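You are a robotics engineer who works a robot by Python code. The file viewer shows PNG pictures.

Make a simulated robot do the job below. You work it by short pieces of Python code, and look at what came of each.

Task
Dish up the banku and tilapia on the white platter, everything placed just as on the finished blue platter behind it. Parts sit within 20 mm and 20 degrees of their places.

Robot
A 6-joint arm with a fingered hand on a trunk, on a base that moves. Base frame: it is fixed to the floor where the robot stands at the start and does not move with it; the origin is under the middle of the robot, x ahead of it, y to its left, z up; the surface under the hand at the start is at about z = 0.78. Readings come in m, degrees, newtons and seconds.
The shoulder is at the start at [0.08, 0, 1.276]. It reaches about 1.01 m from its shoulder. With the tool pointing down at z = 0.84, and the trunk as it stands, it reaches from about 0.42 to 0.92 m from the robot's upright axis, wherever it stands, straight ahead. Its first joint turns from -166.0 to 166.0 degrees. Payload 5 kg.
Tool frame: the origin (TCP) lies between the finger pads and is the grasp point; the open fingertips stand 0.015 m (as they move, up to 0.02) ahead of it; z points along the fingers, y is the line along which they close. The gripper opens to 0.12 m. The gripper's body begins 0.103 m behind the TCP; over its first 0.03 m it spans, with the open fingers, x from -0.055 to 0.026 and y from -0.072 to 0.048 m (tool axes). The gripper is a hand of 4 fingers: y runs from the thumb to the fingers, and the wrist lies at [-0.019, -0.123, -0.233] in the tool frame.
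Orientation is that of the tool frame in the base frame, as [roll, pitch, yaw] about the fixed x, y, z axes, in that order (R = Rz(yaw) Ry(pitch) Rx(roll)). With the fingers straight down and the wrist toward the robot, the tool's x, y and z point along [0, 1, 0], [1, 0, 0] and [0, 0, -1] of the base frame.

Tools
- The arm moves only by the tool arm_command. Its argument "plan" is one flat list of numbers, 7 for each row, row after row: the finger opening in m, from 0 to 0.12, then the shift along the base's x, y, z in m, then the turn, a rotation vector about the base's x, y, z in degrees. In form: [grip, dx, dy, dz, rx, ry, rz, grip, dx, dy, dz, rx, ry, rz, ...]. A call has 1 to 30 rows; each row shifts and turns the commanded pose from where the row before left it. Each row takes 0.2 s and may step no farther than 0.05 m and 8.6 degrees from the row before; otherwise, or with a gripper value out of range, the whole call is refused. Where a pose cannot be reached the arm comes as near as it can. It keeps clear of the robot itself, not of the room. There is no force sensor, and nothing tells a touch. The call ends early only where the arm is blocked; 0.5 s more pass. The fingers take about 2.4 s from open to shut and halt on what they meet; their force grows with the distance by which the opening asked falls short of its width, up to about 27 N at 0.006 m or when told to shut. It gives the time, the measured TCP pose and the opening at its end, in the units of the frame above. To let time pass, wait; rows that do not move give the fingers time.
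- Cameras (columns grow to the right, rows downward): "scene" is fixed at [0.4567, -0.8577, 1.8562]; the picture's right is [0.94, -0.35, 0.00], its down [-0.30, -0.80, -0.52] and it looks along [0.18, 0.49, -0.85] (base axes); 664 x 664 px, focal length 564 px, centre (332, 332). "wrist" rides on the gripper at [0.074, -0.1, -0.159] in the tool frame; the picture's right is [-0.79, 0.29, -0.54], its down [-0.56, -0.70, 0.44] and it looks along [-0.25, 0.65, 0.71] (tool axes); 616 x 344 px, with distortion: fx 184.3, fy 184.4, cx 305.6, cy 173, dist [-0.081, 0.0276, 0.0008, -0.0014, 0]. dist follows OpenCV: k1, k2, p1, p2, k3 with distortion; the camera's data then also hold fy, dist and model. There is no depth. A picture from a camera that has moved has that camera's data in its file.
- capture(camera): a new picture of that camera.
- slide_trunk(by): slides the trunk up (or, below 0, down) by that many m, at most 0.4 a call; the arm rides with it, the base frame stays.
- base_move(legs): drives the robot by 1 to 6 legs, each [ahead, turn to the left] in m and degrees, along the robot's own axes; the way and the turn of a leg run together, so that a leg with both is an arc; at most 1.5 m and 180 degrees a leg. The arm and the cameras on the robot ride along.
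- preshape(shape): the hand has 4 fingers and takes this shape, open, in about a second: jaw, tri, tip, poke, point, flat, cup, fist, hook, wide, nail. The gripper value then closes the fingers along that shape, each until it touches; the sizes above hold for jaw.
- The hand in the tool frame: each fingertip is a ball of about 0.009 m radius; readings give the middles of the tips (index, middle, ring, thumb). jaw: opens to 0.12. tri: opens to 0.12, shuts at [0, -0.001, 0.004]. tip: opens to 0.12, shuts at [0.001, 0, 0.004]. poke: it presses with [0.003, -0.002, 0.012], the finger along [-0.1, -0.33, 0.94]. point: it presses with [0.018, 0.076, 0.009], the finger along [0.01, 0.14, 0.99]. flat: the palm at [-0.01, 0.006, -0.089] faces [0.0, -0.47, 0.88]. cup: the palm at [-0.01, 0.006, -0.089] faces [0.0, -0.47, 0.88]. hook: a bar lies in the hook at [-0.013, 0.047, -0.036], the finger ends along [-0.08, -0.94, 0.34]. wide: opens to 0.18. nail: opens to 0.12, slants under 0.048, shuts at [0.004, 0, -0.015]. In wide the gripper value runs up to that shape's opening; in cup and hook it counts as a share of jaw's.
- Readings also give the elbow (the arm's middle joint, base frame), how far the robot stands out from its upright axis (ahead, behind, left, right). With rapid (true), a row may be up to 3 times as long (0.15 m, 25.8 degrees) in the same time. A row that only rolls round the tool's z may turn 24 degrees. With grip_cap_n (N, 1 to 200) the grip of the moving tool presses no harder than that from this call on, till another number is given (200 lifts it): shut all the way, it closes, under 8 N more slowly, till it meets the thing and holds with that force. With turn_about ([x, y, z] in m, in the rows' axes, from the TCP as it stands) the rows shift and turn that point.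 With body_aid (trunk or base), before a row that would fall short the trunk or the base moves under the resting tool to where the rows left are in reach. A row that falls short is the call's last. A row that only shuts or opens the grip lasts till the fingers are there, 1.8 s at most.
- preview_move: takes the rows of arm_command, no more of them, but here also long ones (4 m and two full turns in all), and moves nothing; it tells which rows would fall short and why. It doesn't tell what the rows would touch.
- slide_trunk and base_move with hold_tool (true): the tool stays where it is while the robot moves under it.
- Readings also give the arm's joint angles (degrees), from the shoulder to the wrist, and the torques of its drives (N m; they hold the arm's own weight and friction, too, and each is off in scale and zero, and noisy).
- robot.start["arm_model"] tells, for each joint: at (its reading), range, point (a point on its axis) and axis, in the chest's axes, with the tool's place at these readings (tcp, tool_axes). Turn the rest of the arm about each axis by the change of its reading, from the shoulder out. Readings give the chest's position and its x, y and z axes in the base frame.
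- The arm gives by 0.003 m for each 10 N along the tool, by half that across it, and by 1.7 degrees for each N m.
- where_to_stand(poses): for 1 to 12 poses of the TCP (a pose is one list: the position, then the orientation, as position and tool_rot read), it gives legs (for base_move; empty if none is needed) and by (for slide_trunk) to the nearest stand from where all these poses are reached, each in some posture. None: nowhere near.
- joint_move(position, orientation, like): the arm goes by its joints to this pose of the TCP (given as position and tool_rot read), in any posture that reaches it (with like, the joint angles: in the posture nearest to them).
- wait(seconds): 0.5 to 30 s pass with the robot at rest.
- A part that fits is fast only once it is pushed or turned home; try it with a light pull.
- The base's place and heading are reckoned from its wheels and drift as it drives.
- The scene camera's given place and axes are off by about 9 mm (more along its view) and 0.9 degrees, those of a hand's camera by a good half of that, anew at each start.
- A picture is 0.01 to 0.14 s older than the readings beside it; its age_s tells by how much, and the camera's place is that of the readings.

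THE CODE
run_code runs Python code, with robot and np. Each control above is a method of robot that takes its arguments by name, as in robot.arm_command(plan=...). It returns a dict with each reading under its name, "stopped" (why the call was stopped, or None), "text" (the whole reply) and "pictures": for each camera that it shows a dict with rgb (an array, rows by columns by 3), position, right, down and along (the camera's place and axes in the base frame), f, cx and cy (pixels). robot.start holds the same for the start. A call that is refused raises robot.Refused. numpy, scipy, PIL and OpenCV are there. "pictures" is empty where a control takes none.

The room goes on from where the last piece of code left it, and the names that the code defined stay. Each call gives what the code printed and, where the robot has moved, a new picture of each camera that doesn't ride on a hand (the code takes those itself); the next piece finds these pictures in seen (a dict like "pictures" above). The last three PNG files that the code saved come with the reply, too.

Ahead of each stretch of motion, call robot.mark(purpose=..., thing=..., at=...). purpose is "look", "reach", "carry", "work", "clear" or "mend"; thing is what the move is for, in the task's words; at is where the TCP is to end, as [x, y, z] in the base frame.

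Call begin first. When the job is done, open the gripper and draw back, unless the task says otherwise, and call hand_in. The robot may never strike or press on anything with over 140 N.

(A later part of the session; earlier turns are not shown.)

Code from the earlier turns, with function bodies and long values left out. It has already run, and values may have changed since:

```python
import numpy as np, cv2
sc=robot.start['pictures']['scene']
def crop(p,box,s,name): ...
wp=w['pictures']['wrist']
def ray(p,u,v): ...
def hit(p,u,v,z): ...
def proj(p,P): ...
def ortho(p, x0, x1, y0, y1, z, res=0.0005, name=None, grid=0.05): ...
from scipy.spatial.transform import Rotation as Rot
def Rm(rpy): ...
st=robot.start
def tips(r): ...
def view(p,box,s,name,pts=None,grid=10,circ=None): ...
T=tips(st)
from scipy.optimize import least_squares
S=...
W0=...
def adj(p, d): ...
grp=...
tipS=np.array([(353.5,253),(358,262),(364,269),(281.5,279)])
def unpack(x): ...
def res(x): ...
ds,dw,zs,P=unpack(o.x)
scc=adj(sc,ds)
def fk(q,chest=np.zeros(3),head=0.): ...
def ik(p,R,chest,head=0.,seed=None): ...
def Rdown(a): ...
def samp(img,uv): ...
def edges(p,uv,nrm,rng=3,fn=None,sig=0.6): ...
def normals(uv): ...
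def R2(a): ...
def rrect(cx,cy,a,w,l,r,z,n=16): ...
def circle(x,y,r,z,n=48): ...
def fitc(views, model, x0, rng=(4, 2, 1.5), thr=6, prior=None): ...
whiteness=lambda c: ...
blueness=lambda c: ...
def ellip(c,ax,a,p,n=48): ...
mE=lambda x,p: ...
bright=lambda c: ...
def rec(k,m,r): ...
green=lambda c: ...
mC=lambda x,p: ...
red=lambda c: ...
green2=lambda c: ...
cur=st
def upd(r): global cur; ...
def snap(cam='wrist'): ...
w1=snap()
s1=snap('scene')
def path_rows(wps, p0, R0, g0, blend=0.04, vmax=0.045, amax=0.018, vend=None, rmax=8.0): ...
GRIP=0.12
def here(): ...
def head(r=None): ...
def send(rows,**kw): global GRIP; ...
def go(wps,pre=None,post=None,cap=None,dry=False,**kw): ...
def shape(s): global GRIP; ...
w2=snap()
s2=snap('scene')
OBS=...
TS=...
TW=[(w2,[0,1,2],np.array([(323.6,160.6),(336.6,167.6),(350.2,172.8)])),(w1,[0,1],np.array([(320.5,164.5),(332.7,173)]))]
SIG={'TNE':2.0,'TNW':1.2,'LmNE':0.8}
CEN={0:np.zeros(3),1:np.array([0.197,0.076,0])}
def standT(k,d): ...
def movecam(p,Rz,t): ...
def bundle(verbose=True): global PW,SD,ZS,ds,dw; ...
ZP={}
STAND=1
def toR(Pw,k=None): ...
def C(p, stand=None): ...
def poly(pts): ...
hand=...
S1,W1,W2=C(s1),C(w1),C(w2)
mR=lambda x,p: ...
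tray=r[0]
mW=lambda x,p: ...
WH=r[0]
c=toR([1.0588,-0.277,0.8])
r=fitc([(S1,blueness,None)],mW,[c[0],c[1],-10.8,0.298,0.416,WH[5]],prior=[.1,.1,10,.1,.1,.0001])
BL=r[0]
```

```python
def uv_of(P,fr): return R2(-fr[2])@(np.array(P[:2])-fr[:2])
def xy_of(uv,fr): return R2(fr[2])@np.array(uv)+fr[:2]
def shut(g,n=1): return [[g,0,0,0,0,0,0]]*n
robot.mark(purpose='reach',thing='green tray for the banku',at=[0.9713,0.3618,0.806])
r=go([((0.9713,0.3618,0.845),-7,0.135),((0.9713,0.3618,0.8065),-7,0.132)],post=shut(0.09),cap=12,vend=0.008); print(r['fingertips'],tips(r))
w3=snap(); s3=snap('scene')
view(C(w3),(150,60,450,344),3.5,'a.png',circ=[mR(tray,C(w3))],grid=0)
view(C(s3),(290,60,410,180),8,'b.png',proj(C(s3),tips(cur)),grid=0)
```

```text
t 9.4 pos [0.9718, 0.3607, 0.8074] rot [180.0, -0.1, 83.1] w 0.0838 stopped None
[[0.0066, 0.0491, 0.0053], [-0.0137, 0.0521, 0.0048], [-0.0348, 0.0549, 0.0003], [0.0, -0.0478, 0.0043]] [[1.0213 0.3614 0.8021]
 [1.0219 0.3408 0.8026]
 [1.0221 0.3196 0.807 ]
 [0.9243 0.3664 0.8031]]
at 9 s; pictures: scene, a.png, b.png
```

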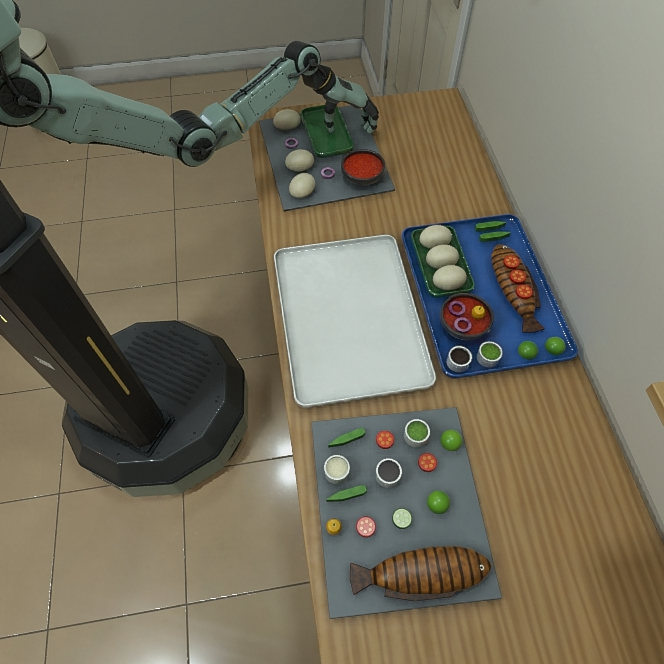

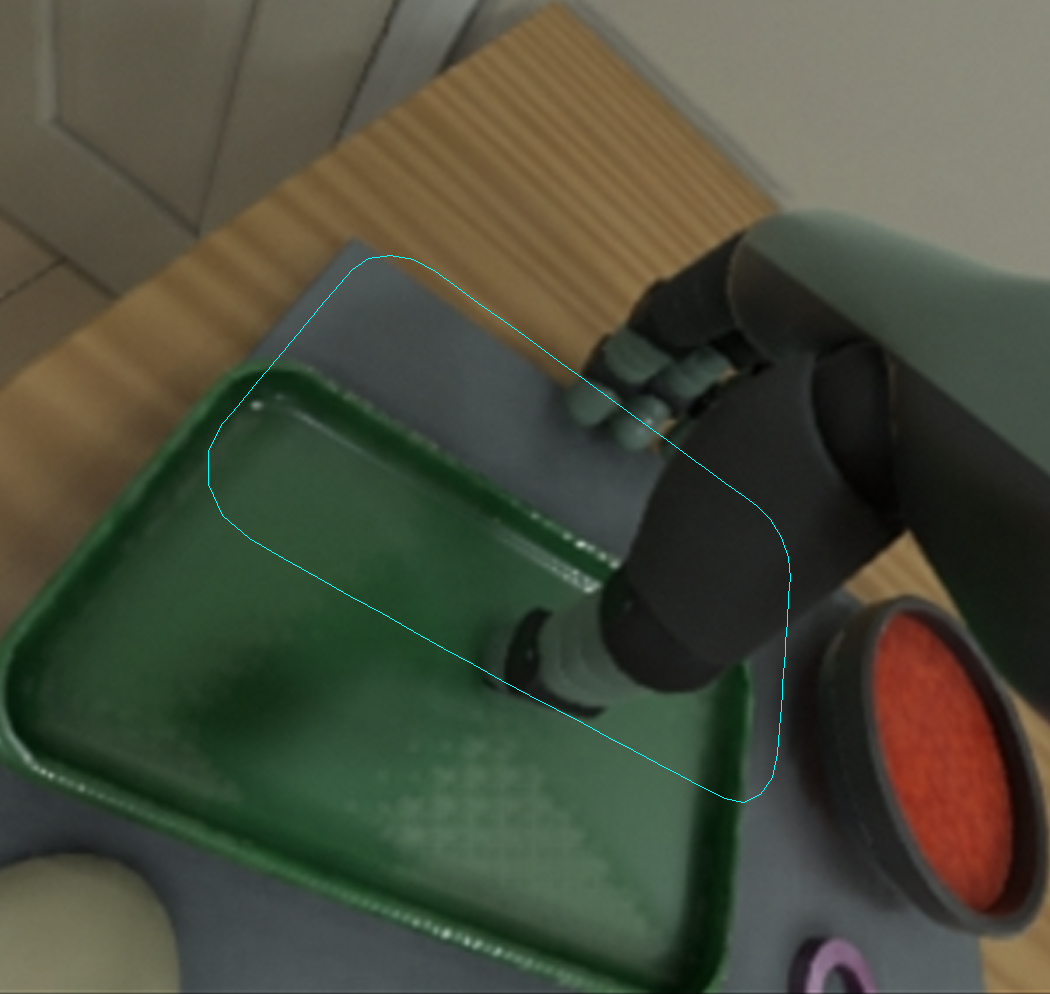

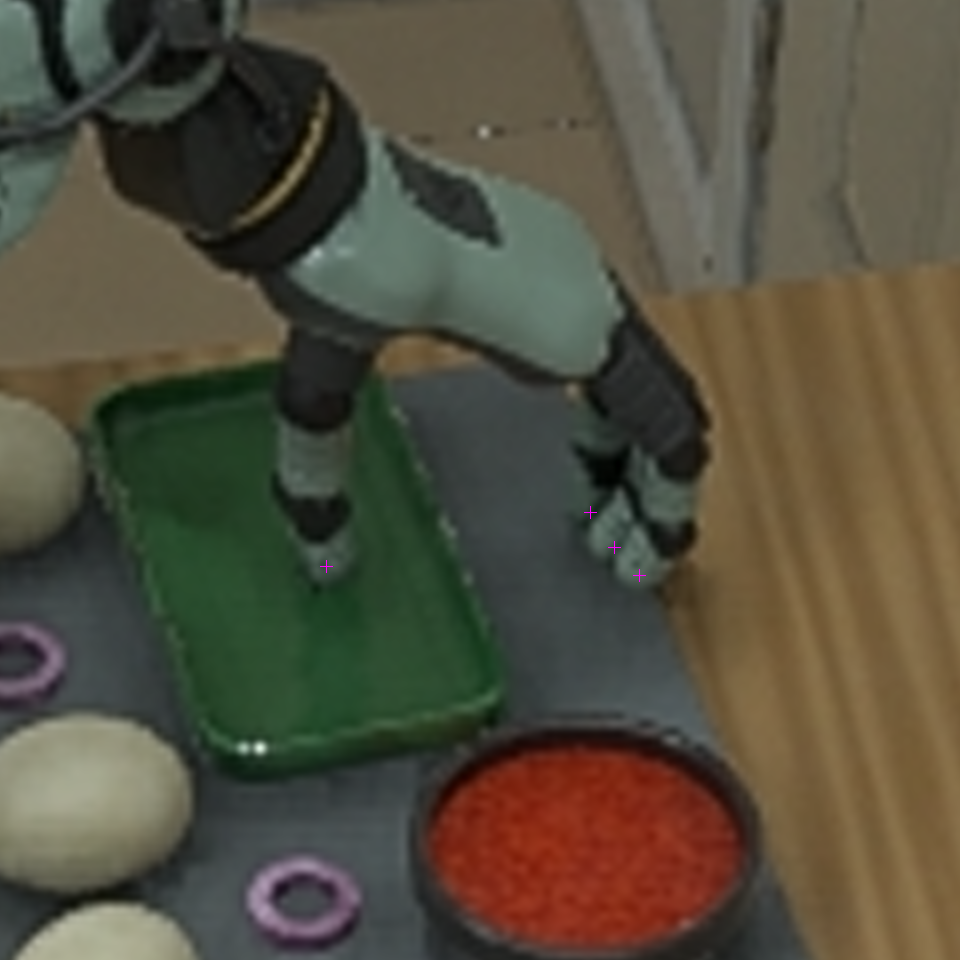

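```python
print(cur['text'])
crop(w3,(0,0,616,344),2,'a.png')
view(w3,(220,110,360,280),6.5,'b.png',proj(C(w3),tips(cur)))
view(w3,(350,200,470,344),7,'c.png')
```

```text
t: 9.4
position: [0.9718, 0.3607, 0.8074]
tool_rot: [180.0, -0.1, 83.1]
width: 0.0838
shape: wide
fingertips: [[0.0066, 0.0491, 0.0053], [-0.0137, 0.0521, 0.0048], [-0.0348, 0.0549, 0.0003], [0.0, -0.0478, 0.0043]]
joint angles: [22.3, 40.8, 0.0, 63.7, -17.1, -71.7, 28.4]
joint torques: [0.45, 24.55, 0.59, 10.55, -0.63, 1.26, -0.25]
elbow: [0.5289, 0.2356, 0.9941]
joints allow a turn about the tool's z of: [50.0, -80.0]
trunk travel left (down, up): [-0.555, 0.285]
robot x, y, heading: [0.1962, 0.0747, 42.9]
stands out: [0.821, 0.296, 0.338, 0.414]
chest position: [0.1966, 0.076, 1.2753]
chest axes: [[0.7303, 0.6831, 0.0001], [-0.6831, 0.7303, 0.0], [-0.0001, -0.0001, 1.0]]
at 9 s; pictures: a.png, b.png, c.png
```

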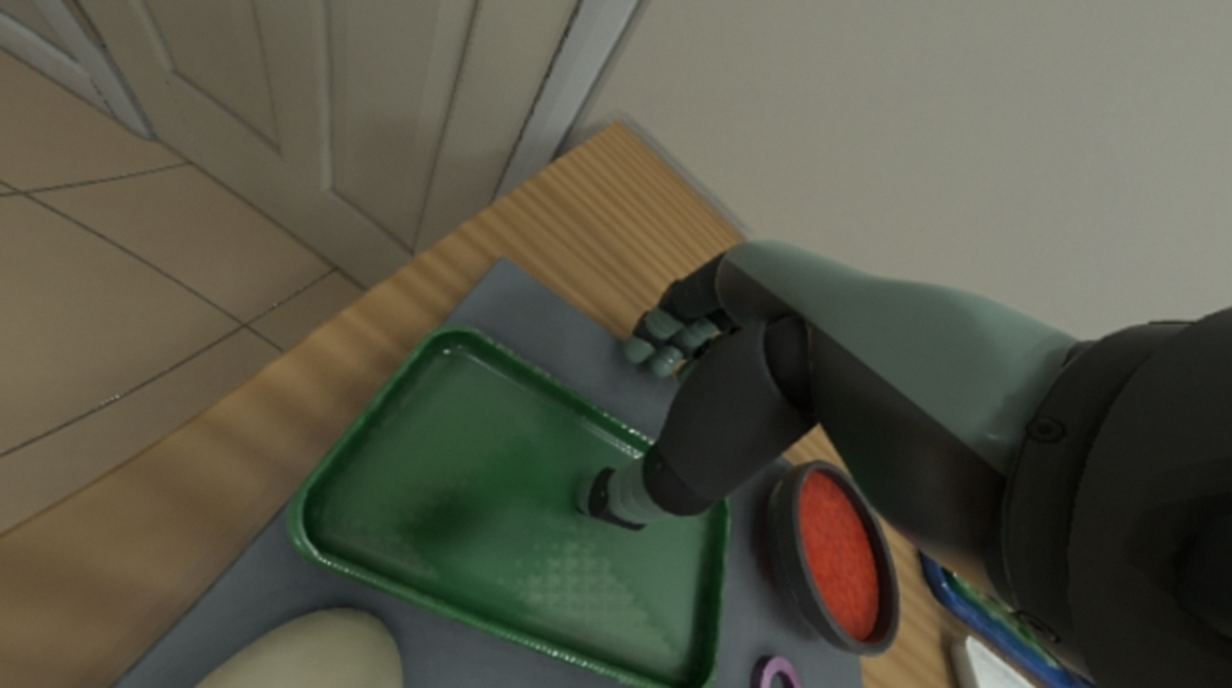

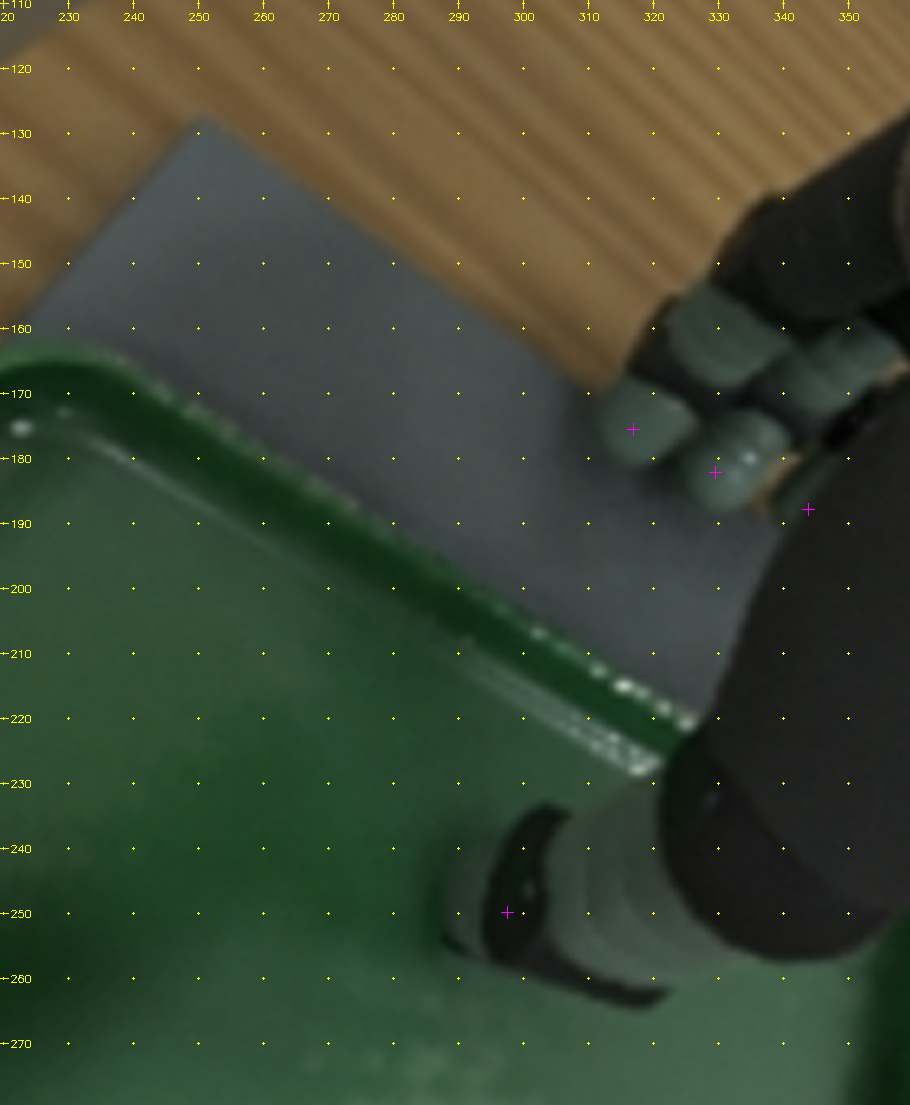

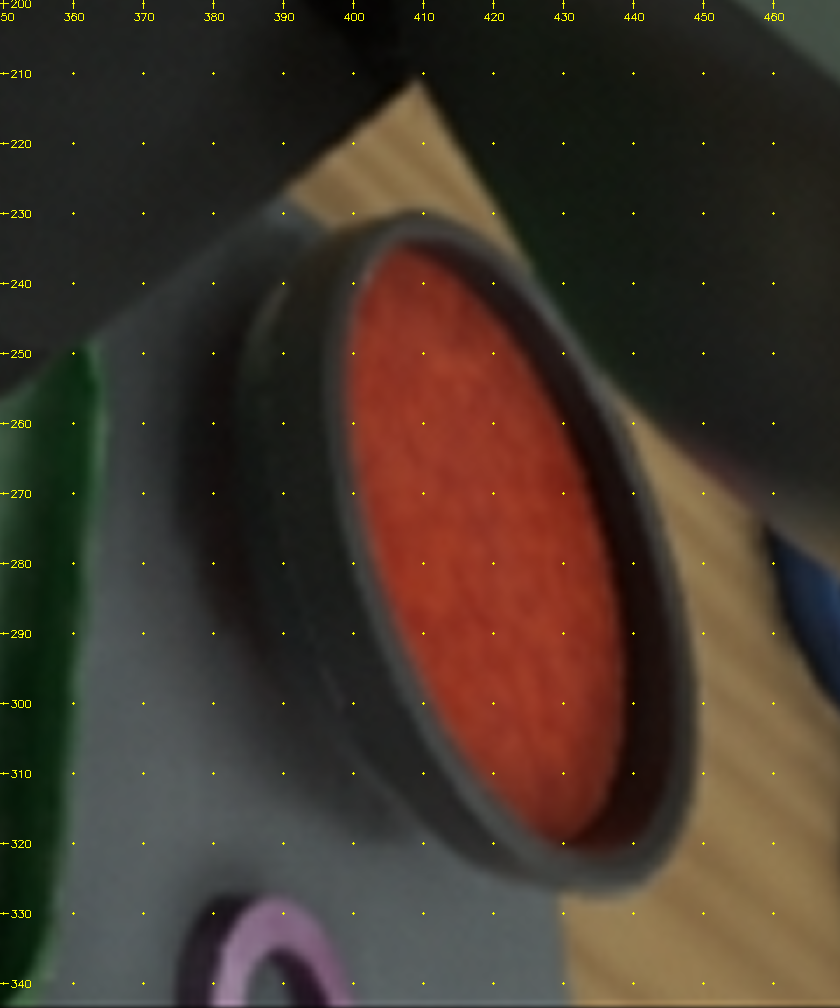

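```python
OBS.append((w3,1,{'LmNE':(250.6,126.7),'TNE':(308.5,60.5)}))
TW.append((w3,[0,1],np.array([(317.5,174.8),(331,182)])))
TS.append((1,tips(s3['rd'])[[2,3]],np.array([(369.5,130.5),(330.5,130.0)])))
bundle()
S1,S3,W1,W2,W3=C(s1),C(s3),C(w1),C(w2),C(w3)
hand3=poly([(280,270),(280,230),(315,215),(305,160),(360,115),(616,100),(616,344),(520,344),(410,215),(365,255),(325,275)])
r=fitc([(S3,green2,lambda uv:(uv[:,1]<151)&~((uv[:,0]<320)&(uv[:,1]>112))&~((uv[:,0]>320)&(uv[:,1]<112))),(W3,green2,hand3)],mR,[0.92,0.365,0.807,-7,0.1086,0.198,0.02],rng=(10,5,3,1.5),thr=2,prior=[.05,.05,.01,10,.01,.01,.005]); print('tray',r); tray2=r[0]
r=fitc([(S1,green2,lambda uv:(uv[:,1]<146)&~((uv[:,0]<338)&(uv[:,1]>112))),(W1,green2,hand),(W2,green2,hand)],mR,tray,rng=(3,1.5),thr=2,prior=[.02,.02,.01,10,.01,.01,.005]); print('tray before',r)
# mat edges in the wrist views of this stand
matc=np.array([toR(PW[k]) for k in('LmNE','LmNW','LmSW','LmSE')]); print(matc)
def seg(Pc,n=30): return np.vstack([np.linspace(Pc[i],Pc[(i+1)%len(Pc)],n,endpoint=False) for i in range(len(Pc))])
view(W3,(0,100,470,344),2.6,'a.png',circ=[mR(tray2,W3),proj(W3,seg(matc))],grid=0)
view(S3,(250,60,410,220),6,'b.png',circ=[mR(tray2,S3),proj(S3,seg(matc))],grid=0)
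```

```text
ds [-0.2884  0.4178  0.9952 -0.0012 -0.0026  0.0016] [0.1641 0.1941 0.2473 0.0036 0.0032 0.0053]
dw [-0.0133 -0.4214 -0.0676 -0.0063  0.0024 -0.0066] [0.204  0.1901 0.2074 0.0013 0.0013 0.0017]
stand {0: array([0., 0., 0.]), 1: array([-0.0022,  0.0001, -1.1564])} {0: array([0., 0., 0.]), 1: array([0.0033, 0.005 , 0.2717])}
{'Mb': (0.809, 0.0024), 'Mcb': (0.8141, 0.0027), 'Meye': (0.8022, 0.0033), 'Mpep': (0.8268, 0.0028), 'Mr': (0.8194, 0.0024), 'Mt': (0.8215, 0.0025), 'bk1': (0.8104, 0.0028), 'cup': (0.8176, 0.0022), 'lB': (0.7931, 0.0028), 'mat': (0.7873, 0.0018), 'ringB': (0.7947, 0.0016), 'sl': (0.7947, 0.0023), 'tab': (0.7833, 0.0022)} 18.973743426714428
[('prior', [-0.5, 0.7, 1.7, -0.2, -0.4, 0.2, -0.0, -1.2, -0.2, -1.8, 0.7, -1.9])]
tray (array([ 0.9164,  0.3776,  0.8051, -5.842 ,  0.1078,  0.1963,  0.0201]), np.float64(0.19289295353598074), 109)
tray before (array([ 0.9714,  0.362 ,  0.8071, -6.9484,  0.1089,  0.1985,  0.0213]), np.float64(0.22196772991917696), 165)
[[1.0493 0.4627 0.7873]
 [0.754  0.4986 0.7873]
 [0.7136 0.1418 0.7873]
 [1.0066 0.1087 0.7873]]
at 9 s; pictures: a.png, b.png
```

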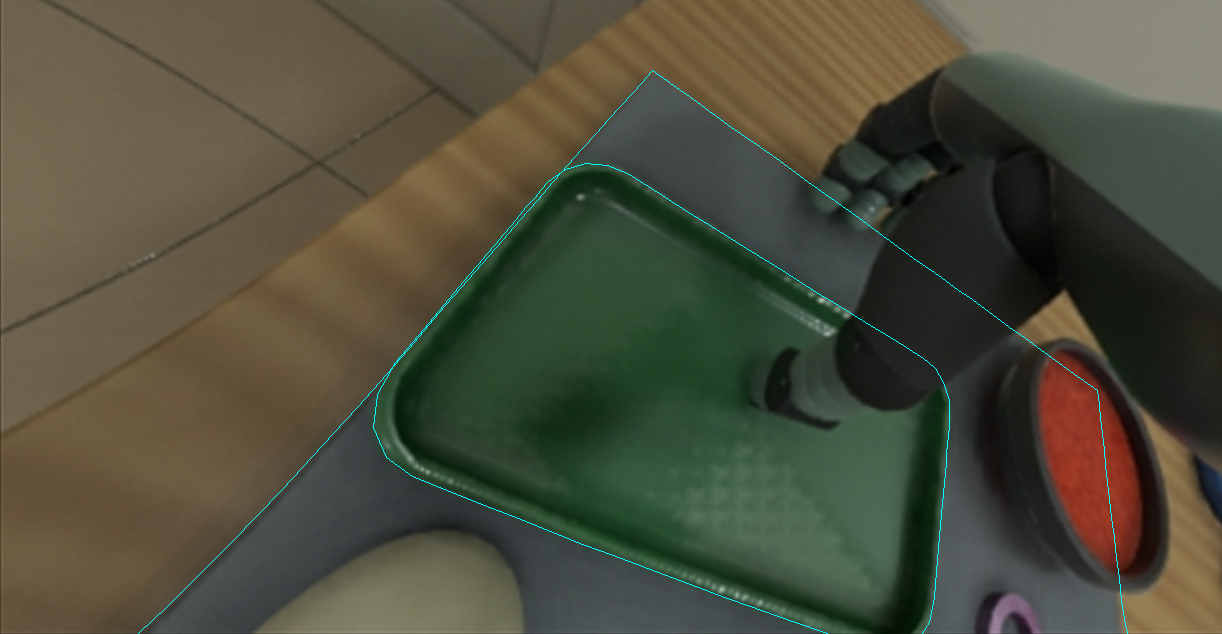

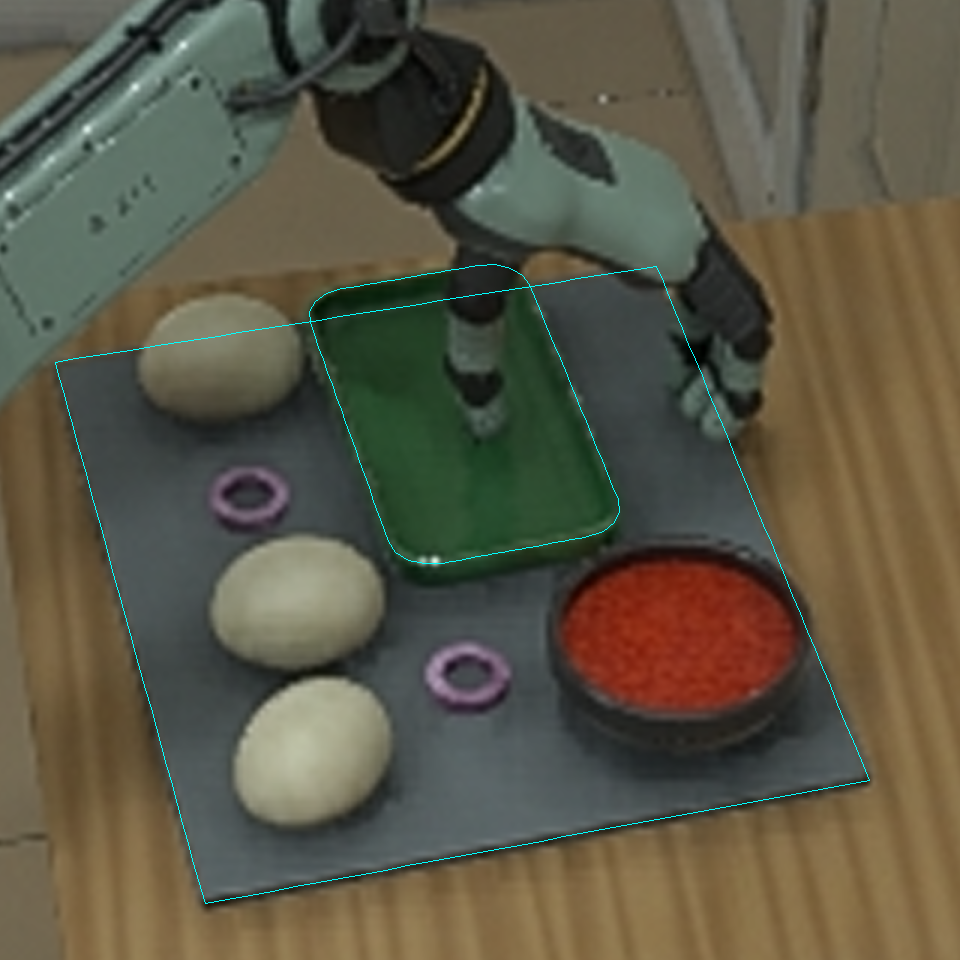

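```python
print(toR(PW['ringA']),toR(PW['bk1']))
g=np.array([0.9162,0.3756,0.7985])
robot.mark(purpose='mend',thing='green tray for the banku',at=g.tolist())
r=go([((0.968,0.362,0.84),-6.8,0.11),((g[0],g[1],0.84),-5.8,0.135),(g,-5.8,0.135)],vend=0.006,vmax=0.025,blend=0.02); print(r['fingertips'],tips(r),r['joint torques'])
w4=snap(); s4=snap('scene')
view(C(w4),(100,80,450,344),3.2,'a.png',circ=[mR(tray2,C(w4))],grid=0)
view(C(s4),(270,60,400,180),8,'b.png',proj(C(s4),tips(cur)),grid=0)
```

```text
[0.809  0.3677 0.7947] [0.821  0.4451 0.8104]
t 11.5 pos [0.9155, 0.375, 0.7981] rot [-180.0, 0.1, 83.9] w 0.1349 stopped None
[[0.0079, 0.0758, -0.0012], [-0.014, 0.0761, 0.0012], [-0.0358, 0.0772, -0.0043], [-0.0005, -0.0784, -0.0025]] [[0.9917 0.3748 0.7993]
 [0.9897 0.353  0.7969]
 [0.9885 0.3312 0.8025]
 [0.8375 0.3828 0.8006]] [-0.65, 21.54, 1.13, 10.71, -0.65, 1.27, -0.19]
at 12 s; pictures: scene, a.png, b.png
```

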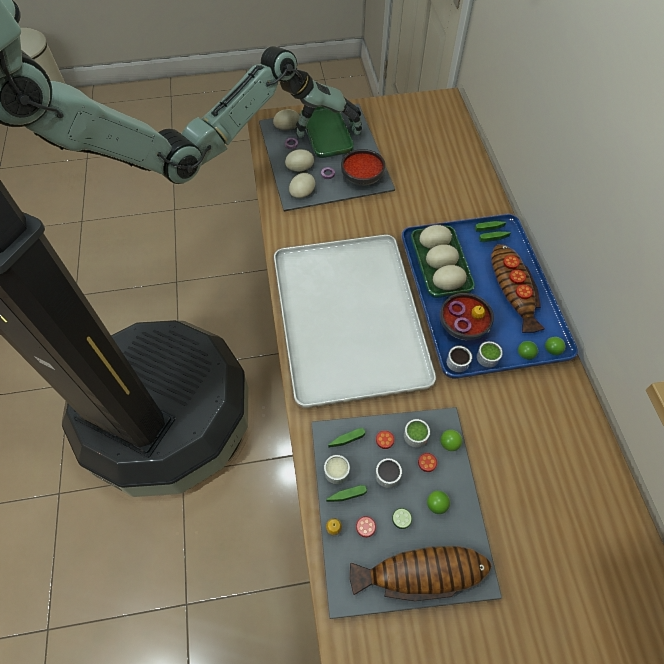

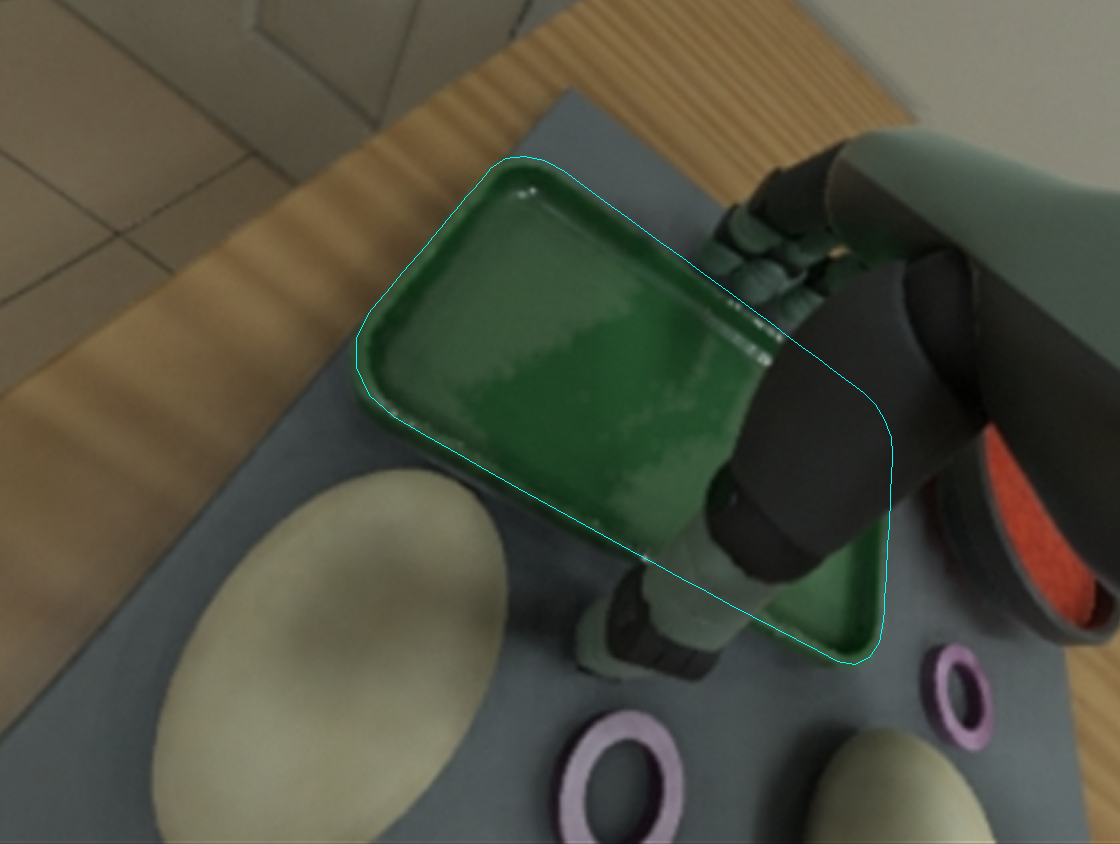

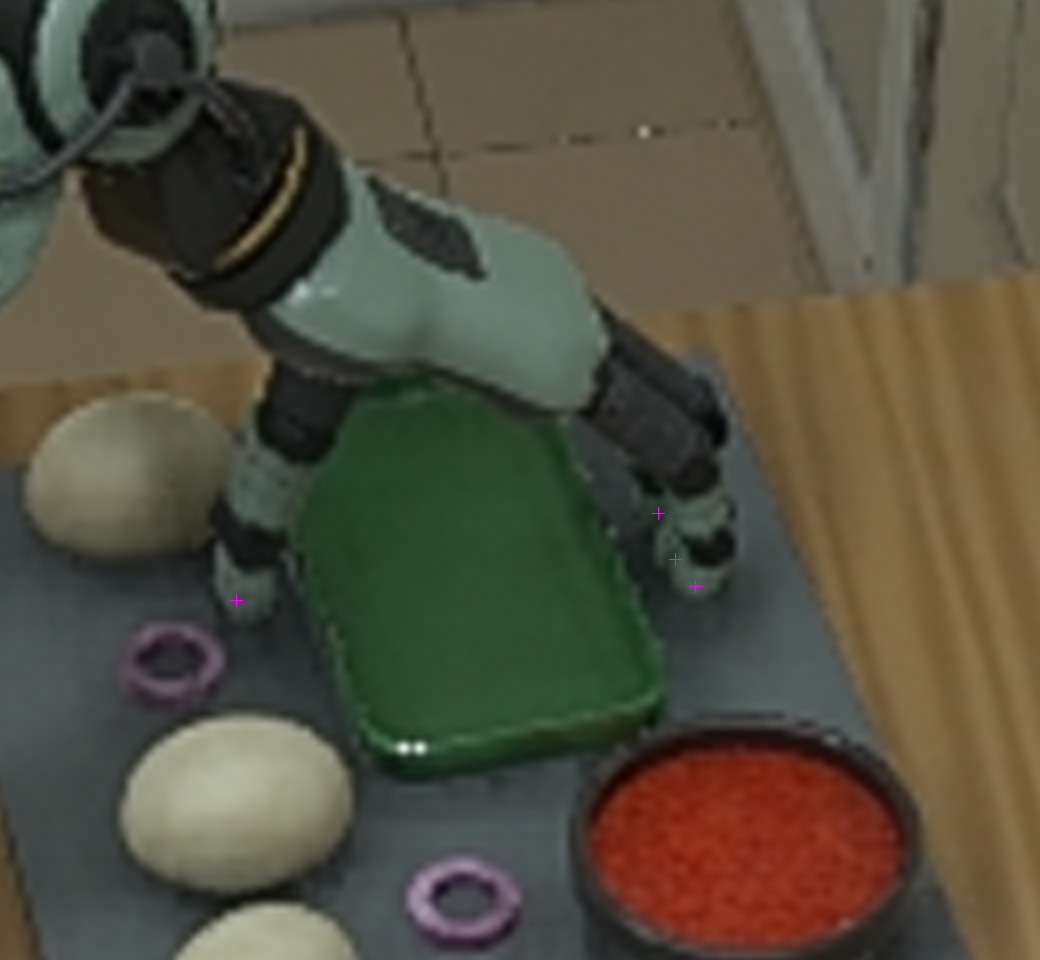

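```python
purple=lambda c:c[...,0]+0.5*c[...,2]-0.7*c[...,1]
def ringfit(p,P0,mk=None):
    m=lambda x,q:proj(q,circle(x[0],x[1],x[2],P0[2]))
    r=fitc([(p,purple,mk)],m,[P0[0],P0[1],0.0175],rng=(4,2,1.5),thr=4); return r, proj(p,[r[0][0],r[0][1],P0[2]])
W4=C(w4)
for k in('ringA','ringB'):
    for nm,p in (('s1',S1),('w1',W1),('w2',W2),('w4',W4)):
        P0=toR(PW[k]); uv=proj(p,P0)
        if not(0<uv[0]<616 and 0<uv[1]<344): continue
        r,c=ringfit(p,P0); print(k,nm,r,c,uv)
view(w4,(250,90,430,344),4.5,'a.png',circ=[proj(W4,circle(*toR(PW[k])[:2],0.0175,PW[k][2])) for k in('ringA','ringB')])
```

```text
ringA s1 (array([0.809 , 0.3693, 0.0183]), np.float64(0.1173493950903804), 48) [290.932  141.8694] [291.1195 142.2429]
ringA w1 (array([0.8089, 0.3683, 0.0179]), np.float64(0.10716351921170493), 48) [208.7447 233.1012] [208.8731 233.375 ]
ringA w4 (array([0.8095, 0.3678, 0.0178]), np.float64(0.19667422269842705), 31) [294.7791 327.3176] [294.6684 328.0877]
ringB s1 (array([0.8631, 0.2246, 0.0184]), np.float64(0.19004839173420995), 48) [327.4657 171.6794] [327.5109 172.3684]
ringB w1 (array([0.8617, 0.2224, 0.0179]), np.float64(0.1969778111202442), 48) [253.2615 291.8296] [253.6048 291.7651]
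ringB w2 (array([0.8624, 0.2209, 0.0181]), np.float64(0.18156556870321866), 30) [334.2906 334.7003] [333.634  334.6241]
ringB w4 (array([0.8617, 0.2232, 0.0177]), np.float64(0.20112720573568094), 48) [401.1476 296.7548] [401.6394 296.4033]
at 12 s; pictures: a.png
```

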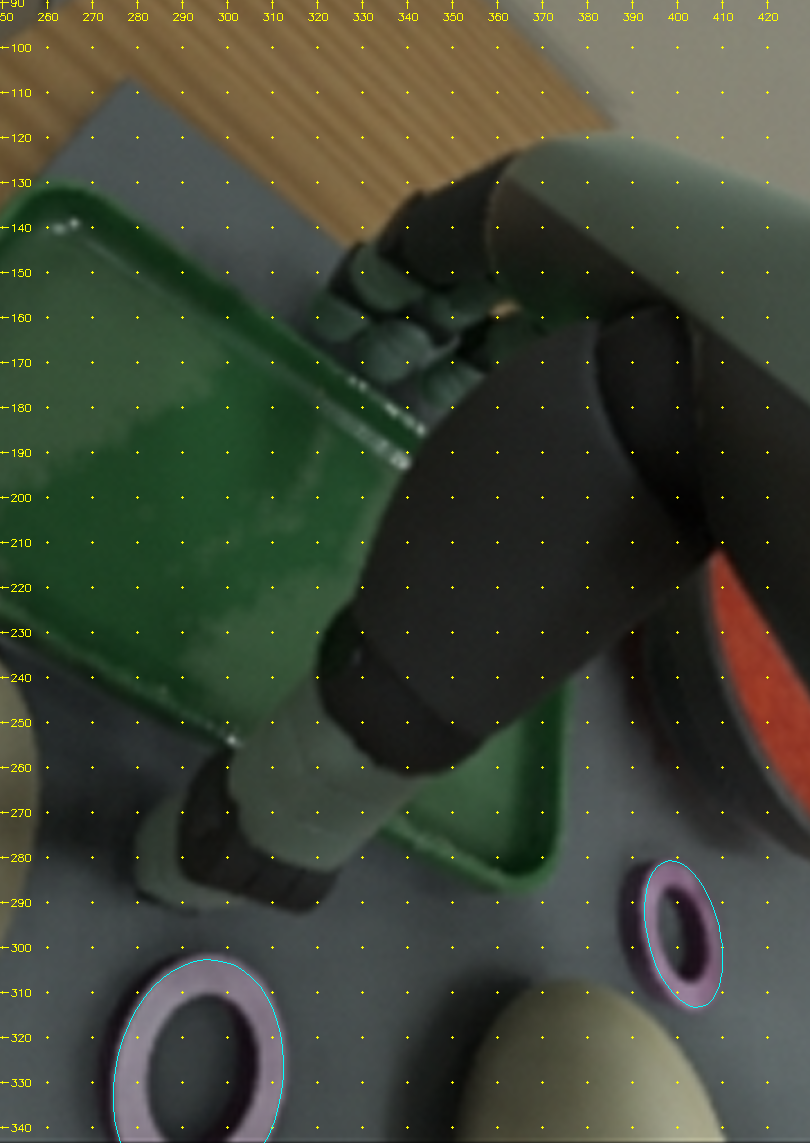

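```python
r=send([[0.122,0,0,0.0012,0,0,0],[0.095,0,0,0,0,0,0]],grip_cap_n=7); print(r['fingertips'],tips(r),r['joint torques'])
w5=snap(); s5=snap('scene')
view(C(w5),(100,80,450,344),3.2,'a.png',circ=[mR(tray2,C(w5))],grid=0)
view(C(s5),(270,60,400,180),8,'b.png',proj(C(s5),tips(cur)),grid=0)
```

```text
t 12.8 pos [0.9169, 0.3756, 0.8022] rot [179.6, 0.1, 84.0] w 0.1065 stopped None
[[0.0076, 0.0626, 0.0045], [-0.0146, 0.0619, 0.004], [-0.0366, 0.0624, 0.0004], [-0.0002, -0.0641, 0.0025]] [[0.98   0.3766 0.7981]
 [0.977  0.3546 0.7987]
 [0.9751 0.3327 0.8023]
 [0.8531 0.3821 0.7993]] [-0.28, 19.86, 1.49, 9.72, -0.36, 0.69, -0.32]
at 13 s; pictures: scene, a.png, b.png
```

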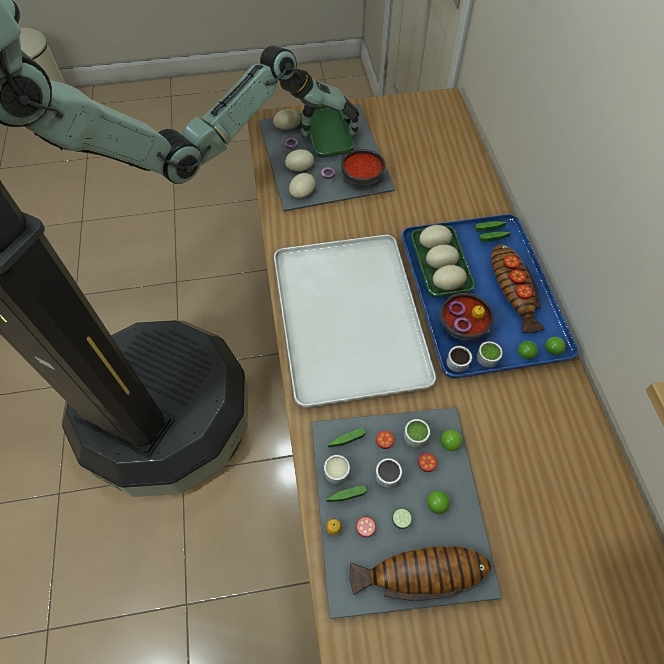

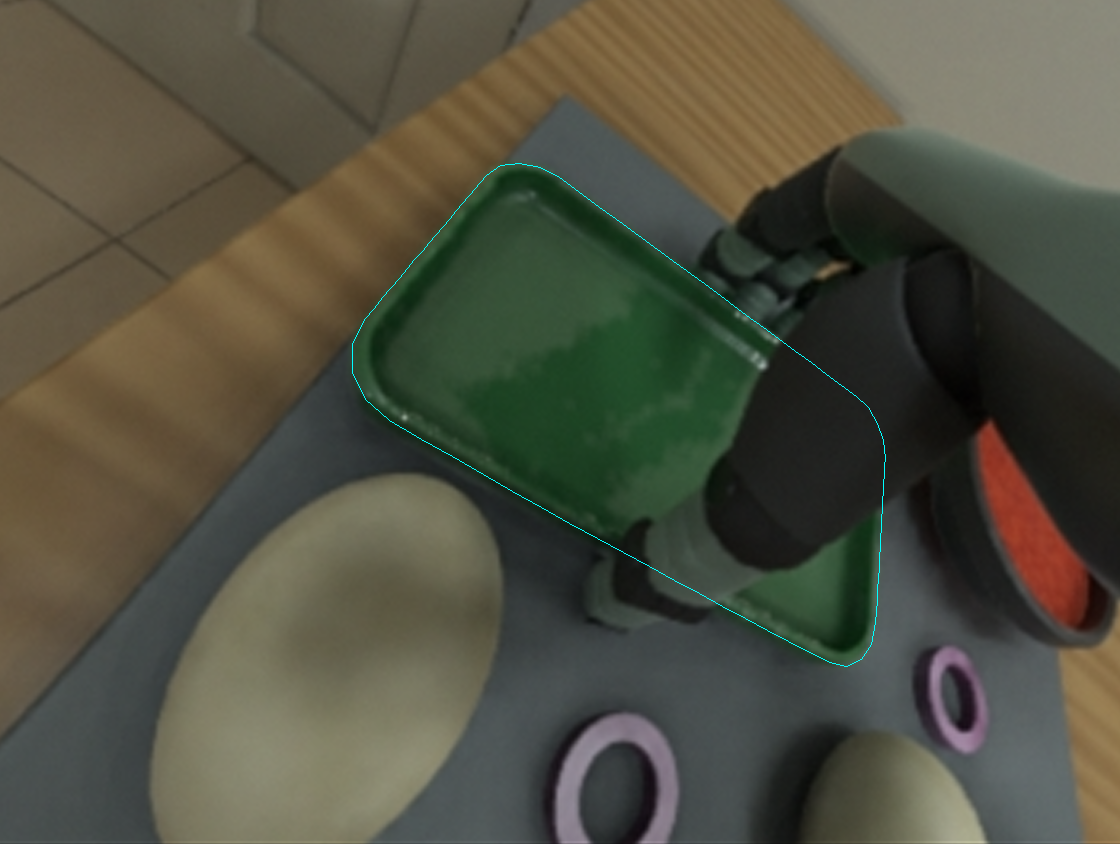

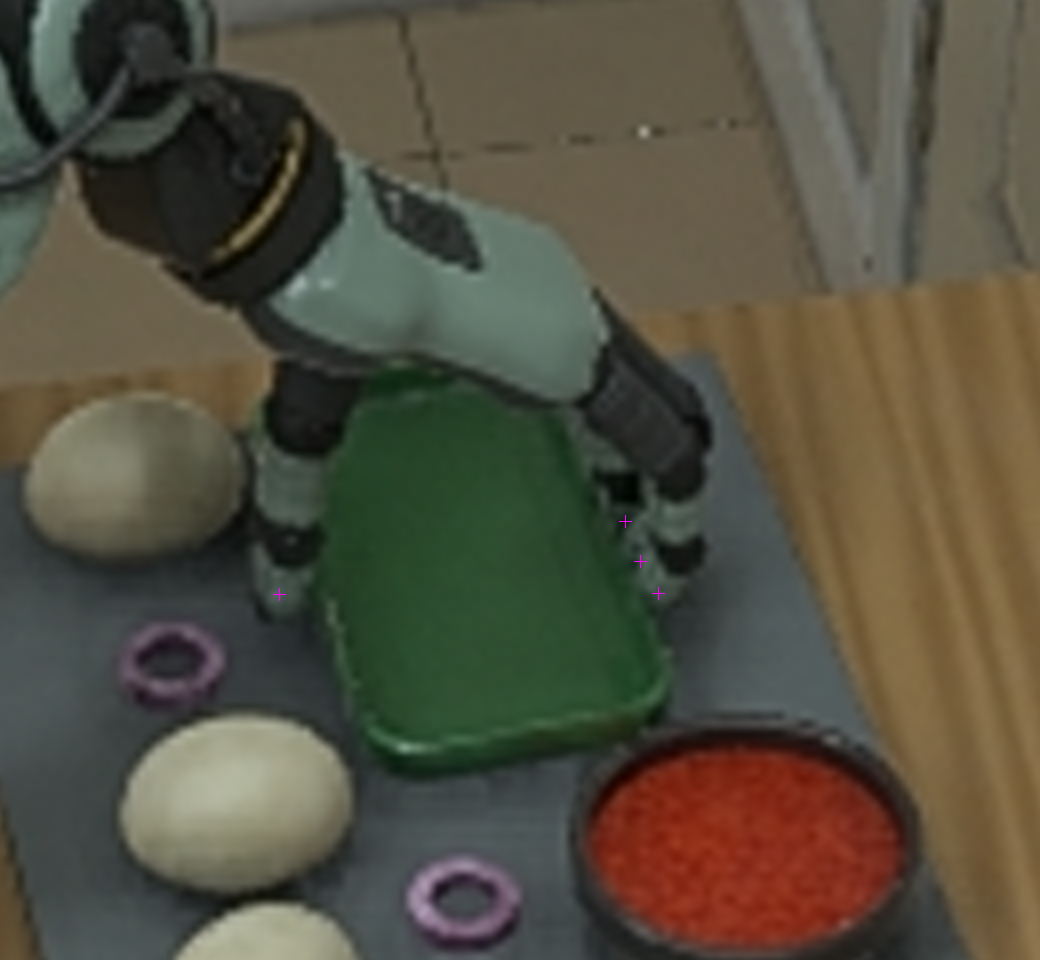

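```python
CMD=[np.array([0.9160,0.3753,0.7996]),Rdown(-5.9)]
def here(): return CMD[0].copy(),CMD[1].copy()
def send(rows,free=False,**kw):
    global GRIP
    rows=np.array(rows,float)
    for i in range(0,len(rows),30):
        part=np.round(rows[i:i+30],5)
        r=upd(robot.arm_command(plan=[float(x) for x in part.ravel()],**kw))
        GRIP=float(part[-1,0])
        for q in part:
            CMD[0]=CMD[0]+q[1:4]; CMD[1]=Rot.from_rotvec(np.radians(q[4:7])).as_matrix()@CMD[1]
        if r['stopped']:
            print(r['text']); CMD[0]=np.array(r['position']); CMD[1]=Rm(r['tool_rot']); raise RuntimeError('stopped')
    e=np.array(r['position'])-CMD[0]; er=np.degrees(Rot.from_matrix(Rm(r['tool_rot'])@CMD[1].T).as_rotvec())
    print('  off mm',(e*1000).round(1),'deg',er.round(1),'torq',r['joint torques'])
    if free: CMD[0]=CMD[0]+0.3*e
    return r
def go(wps,pre=None,post=None,cap=None,dry=False,free=False,**kw):
    p0,R0=here(); g0=GRIP if pre is None else pre[-1][0]
    if pre is not None: p0=p0+np.array(pre)[:,1:4].sum(0)
    rows,poses=path_rows(wps,p0,R0,g0,**kw)
    if pre is not None: rows=np.vstack([pre,rows])
    if post is not None: rows=np.vstack([rows,post])
    pv=robot.preview_move(plan=[round(float(x),5) for x in rows[:30].ravel()])
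    if dry: print(len(rows),pv['text']); return rows
    if 'every row is in reach' not in pv['text']: print('PREVIEW',pv['text']); raise RuntimeError('preview')
    return send(rows,free=free,**({} if cap is None else {'grip_cap_n':cap}))
tgt=xy_of([-0.066,0.092],WH)
robot.mark(purpose='carry',thing='green tray for the banku',at=[tgt[0],tgt[1],0.80])
r=send([[0.095,0,0,0.004,0,0,0],[0.095,0,0,0.007,0,0,0],[0.095,0,0,0.008,0,0,0],[0.095,0,0,0.008,0,0,0]]); print(r['fingertips'])
w6=snap(); s6=snap('scene')
def carried(x,r0,r1):
    # pose [x,y,z,heading,...] held since reading r0, as it lies at reading r1
    y=np.array(x,float); A=Rm(r1['tool_rot'])@Rm(r0['tool_rot']).T
    y[:3]=np.array(r1['position'])+A@(y[:3]-np.array(r0['position'])); y[3]+=head(r1)-head(r0); return y
t6=carried(tray2,w5['rd'],cur)
view(C(w6),(100,80,450,344),3.2,'a.png',circ=[mR(t6,C(w6))],grid=0)
view(C(s6),(270,50,400,180),8,'b.png',proj(C(s6),tips(cur)),circ=[mR(t6,C(s6))],grid=0)
```

```text
t 14.0 pos [0.9157, 0.3755, 0.8262] rot [-179.7, 0.0, 83.9] w 0.1053 stopped None
  off mm [-0.3  0.2 -0.4] deg [ 0.   0.3 -0.2] torq [0.79, 25.6, 0.46, 11.59, -0.77, 1.7, -0.23]
[[0.007, 0.0616, 0.0046], [-0.0146, 0.0619, 0.004], [-0.0366, 0.0624, 0.0004], [-0.0002, -0.0641, 0.0025]]
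at 14 s; pictures: scene, a.png, b.png
```

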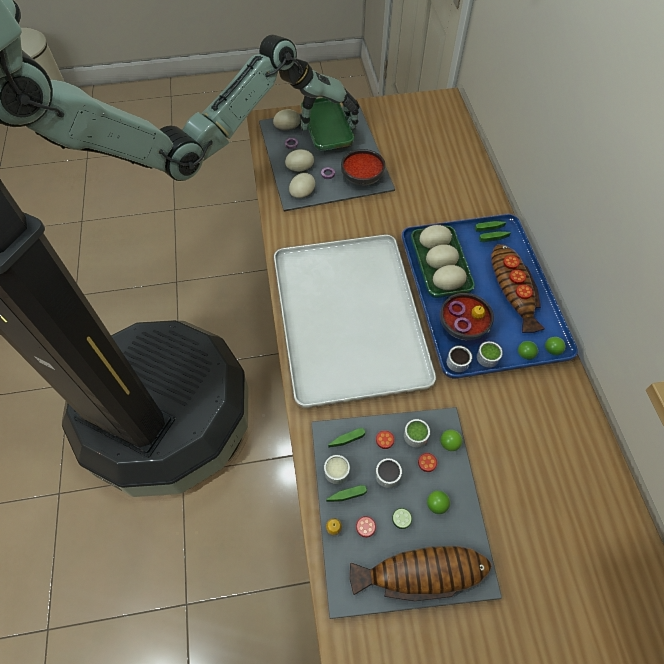

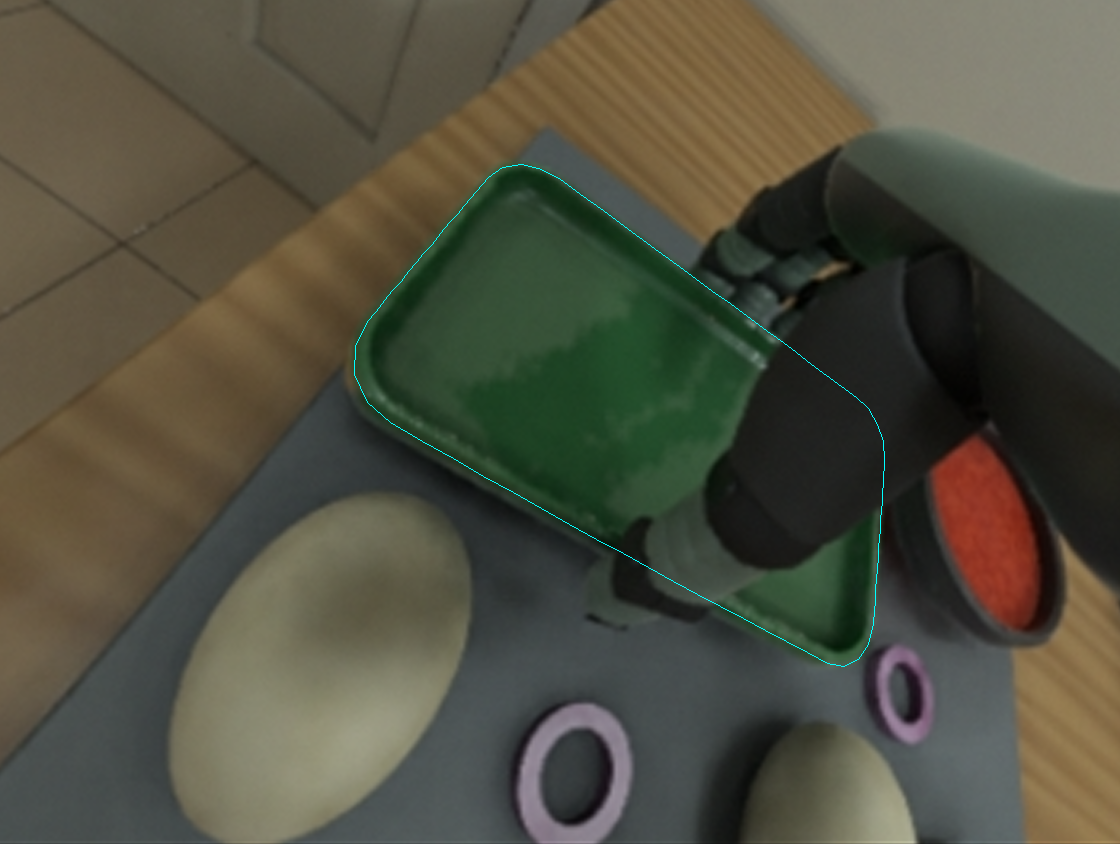

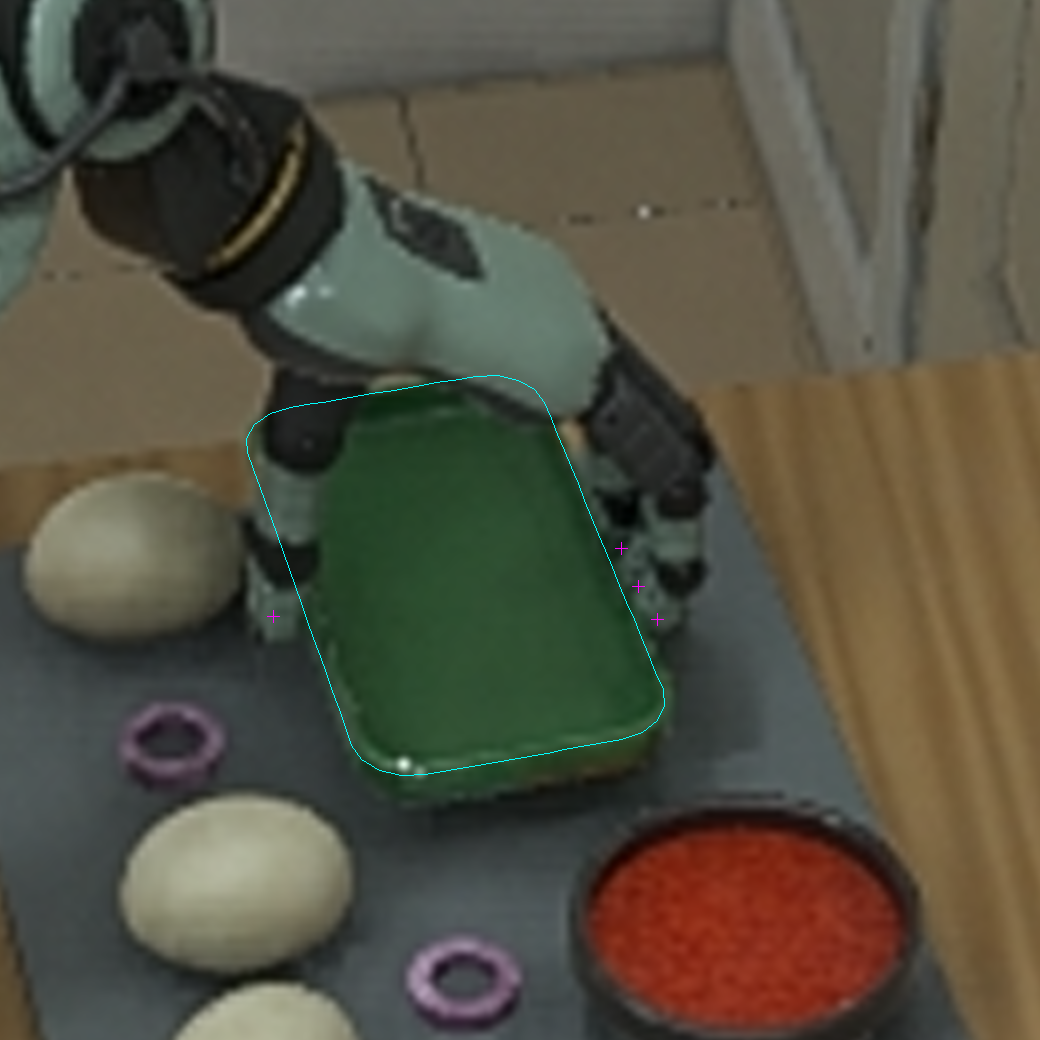

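```python
tgt=xy_of([-0.066,0.092],WH); print(tgt)
r=go([((0.916,0.3753,0.885),-5.9,0.095),((tgt[0],tgt[1]-0.002,0.885),-11,0.095),((tgt[0],tgt[1]-0.002,0.835),-11,0.095)],free=True,vmax=0.04,amax=0.012,vend=0.01); print(r['fingertips'],r['joint angles'],r['elbow'])
w7=snap(); s7=snap('scene')
t7=carried(tray2,w5['rd'],cur)
view(C(w7),(0,0,616,344),2.2,'a.png',circ=[mR(t7,C(w7)),mW(WH,C(w7)),mW(BL,C(w7))],grid=0)
view(C(s7),(250,190,440,410),5,'b.png',proj(C(s7),tips(cur)),circ=[mR(t7,C(s7))],grid=0)
```

```text
[ 0.7064 -0.1084]
t 18.4 pos [0.7079, -0.1107, 0.835] rot [179.9, 0.0, 79.1] w 0.1034 stopped None
  off mm [ 1.5 -0.4 -0. ] deg [-0.  -0.1  0.1] torq [0.16, 14.52, 1.49, 11.26, 0.48, 1.76, -0.2]
[[0.007, 0.0616, 0.0046], [-0.0143, 0.0611, 0.0042], [-0.0361, 0.0608, -0.0001], [-0.0004, -0.0629, 0.0027]] [78.9, 11.0, 0.0, 118.1, 14.7, -94.6, -19.1] [0.3507, 0.0627, 0.8816]
at 18 s; pictures: scene, a.png, b.png
```

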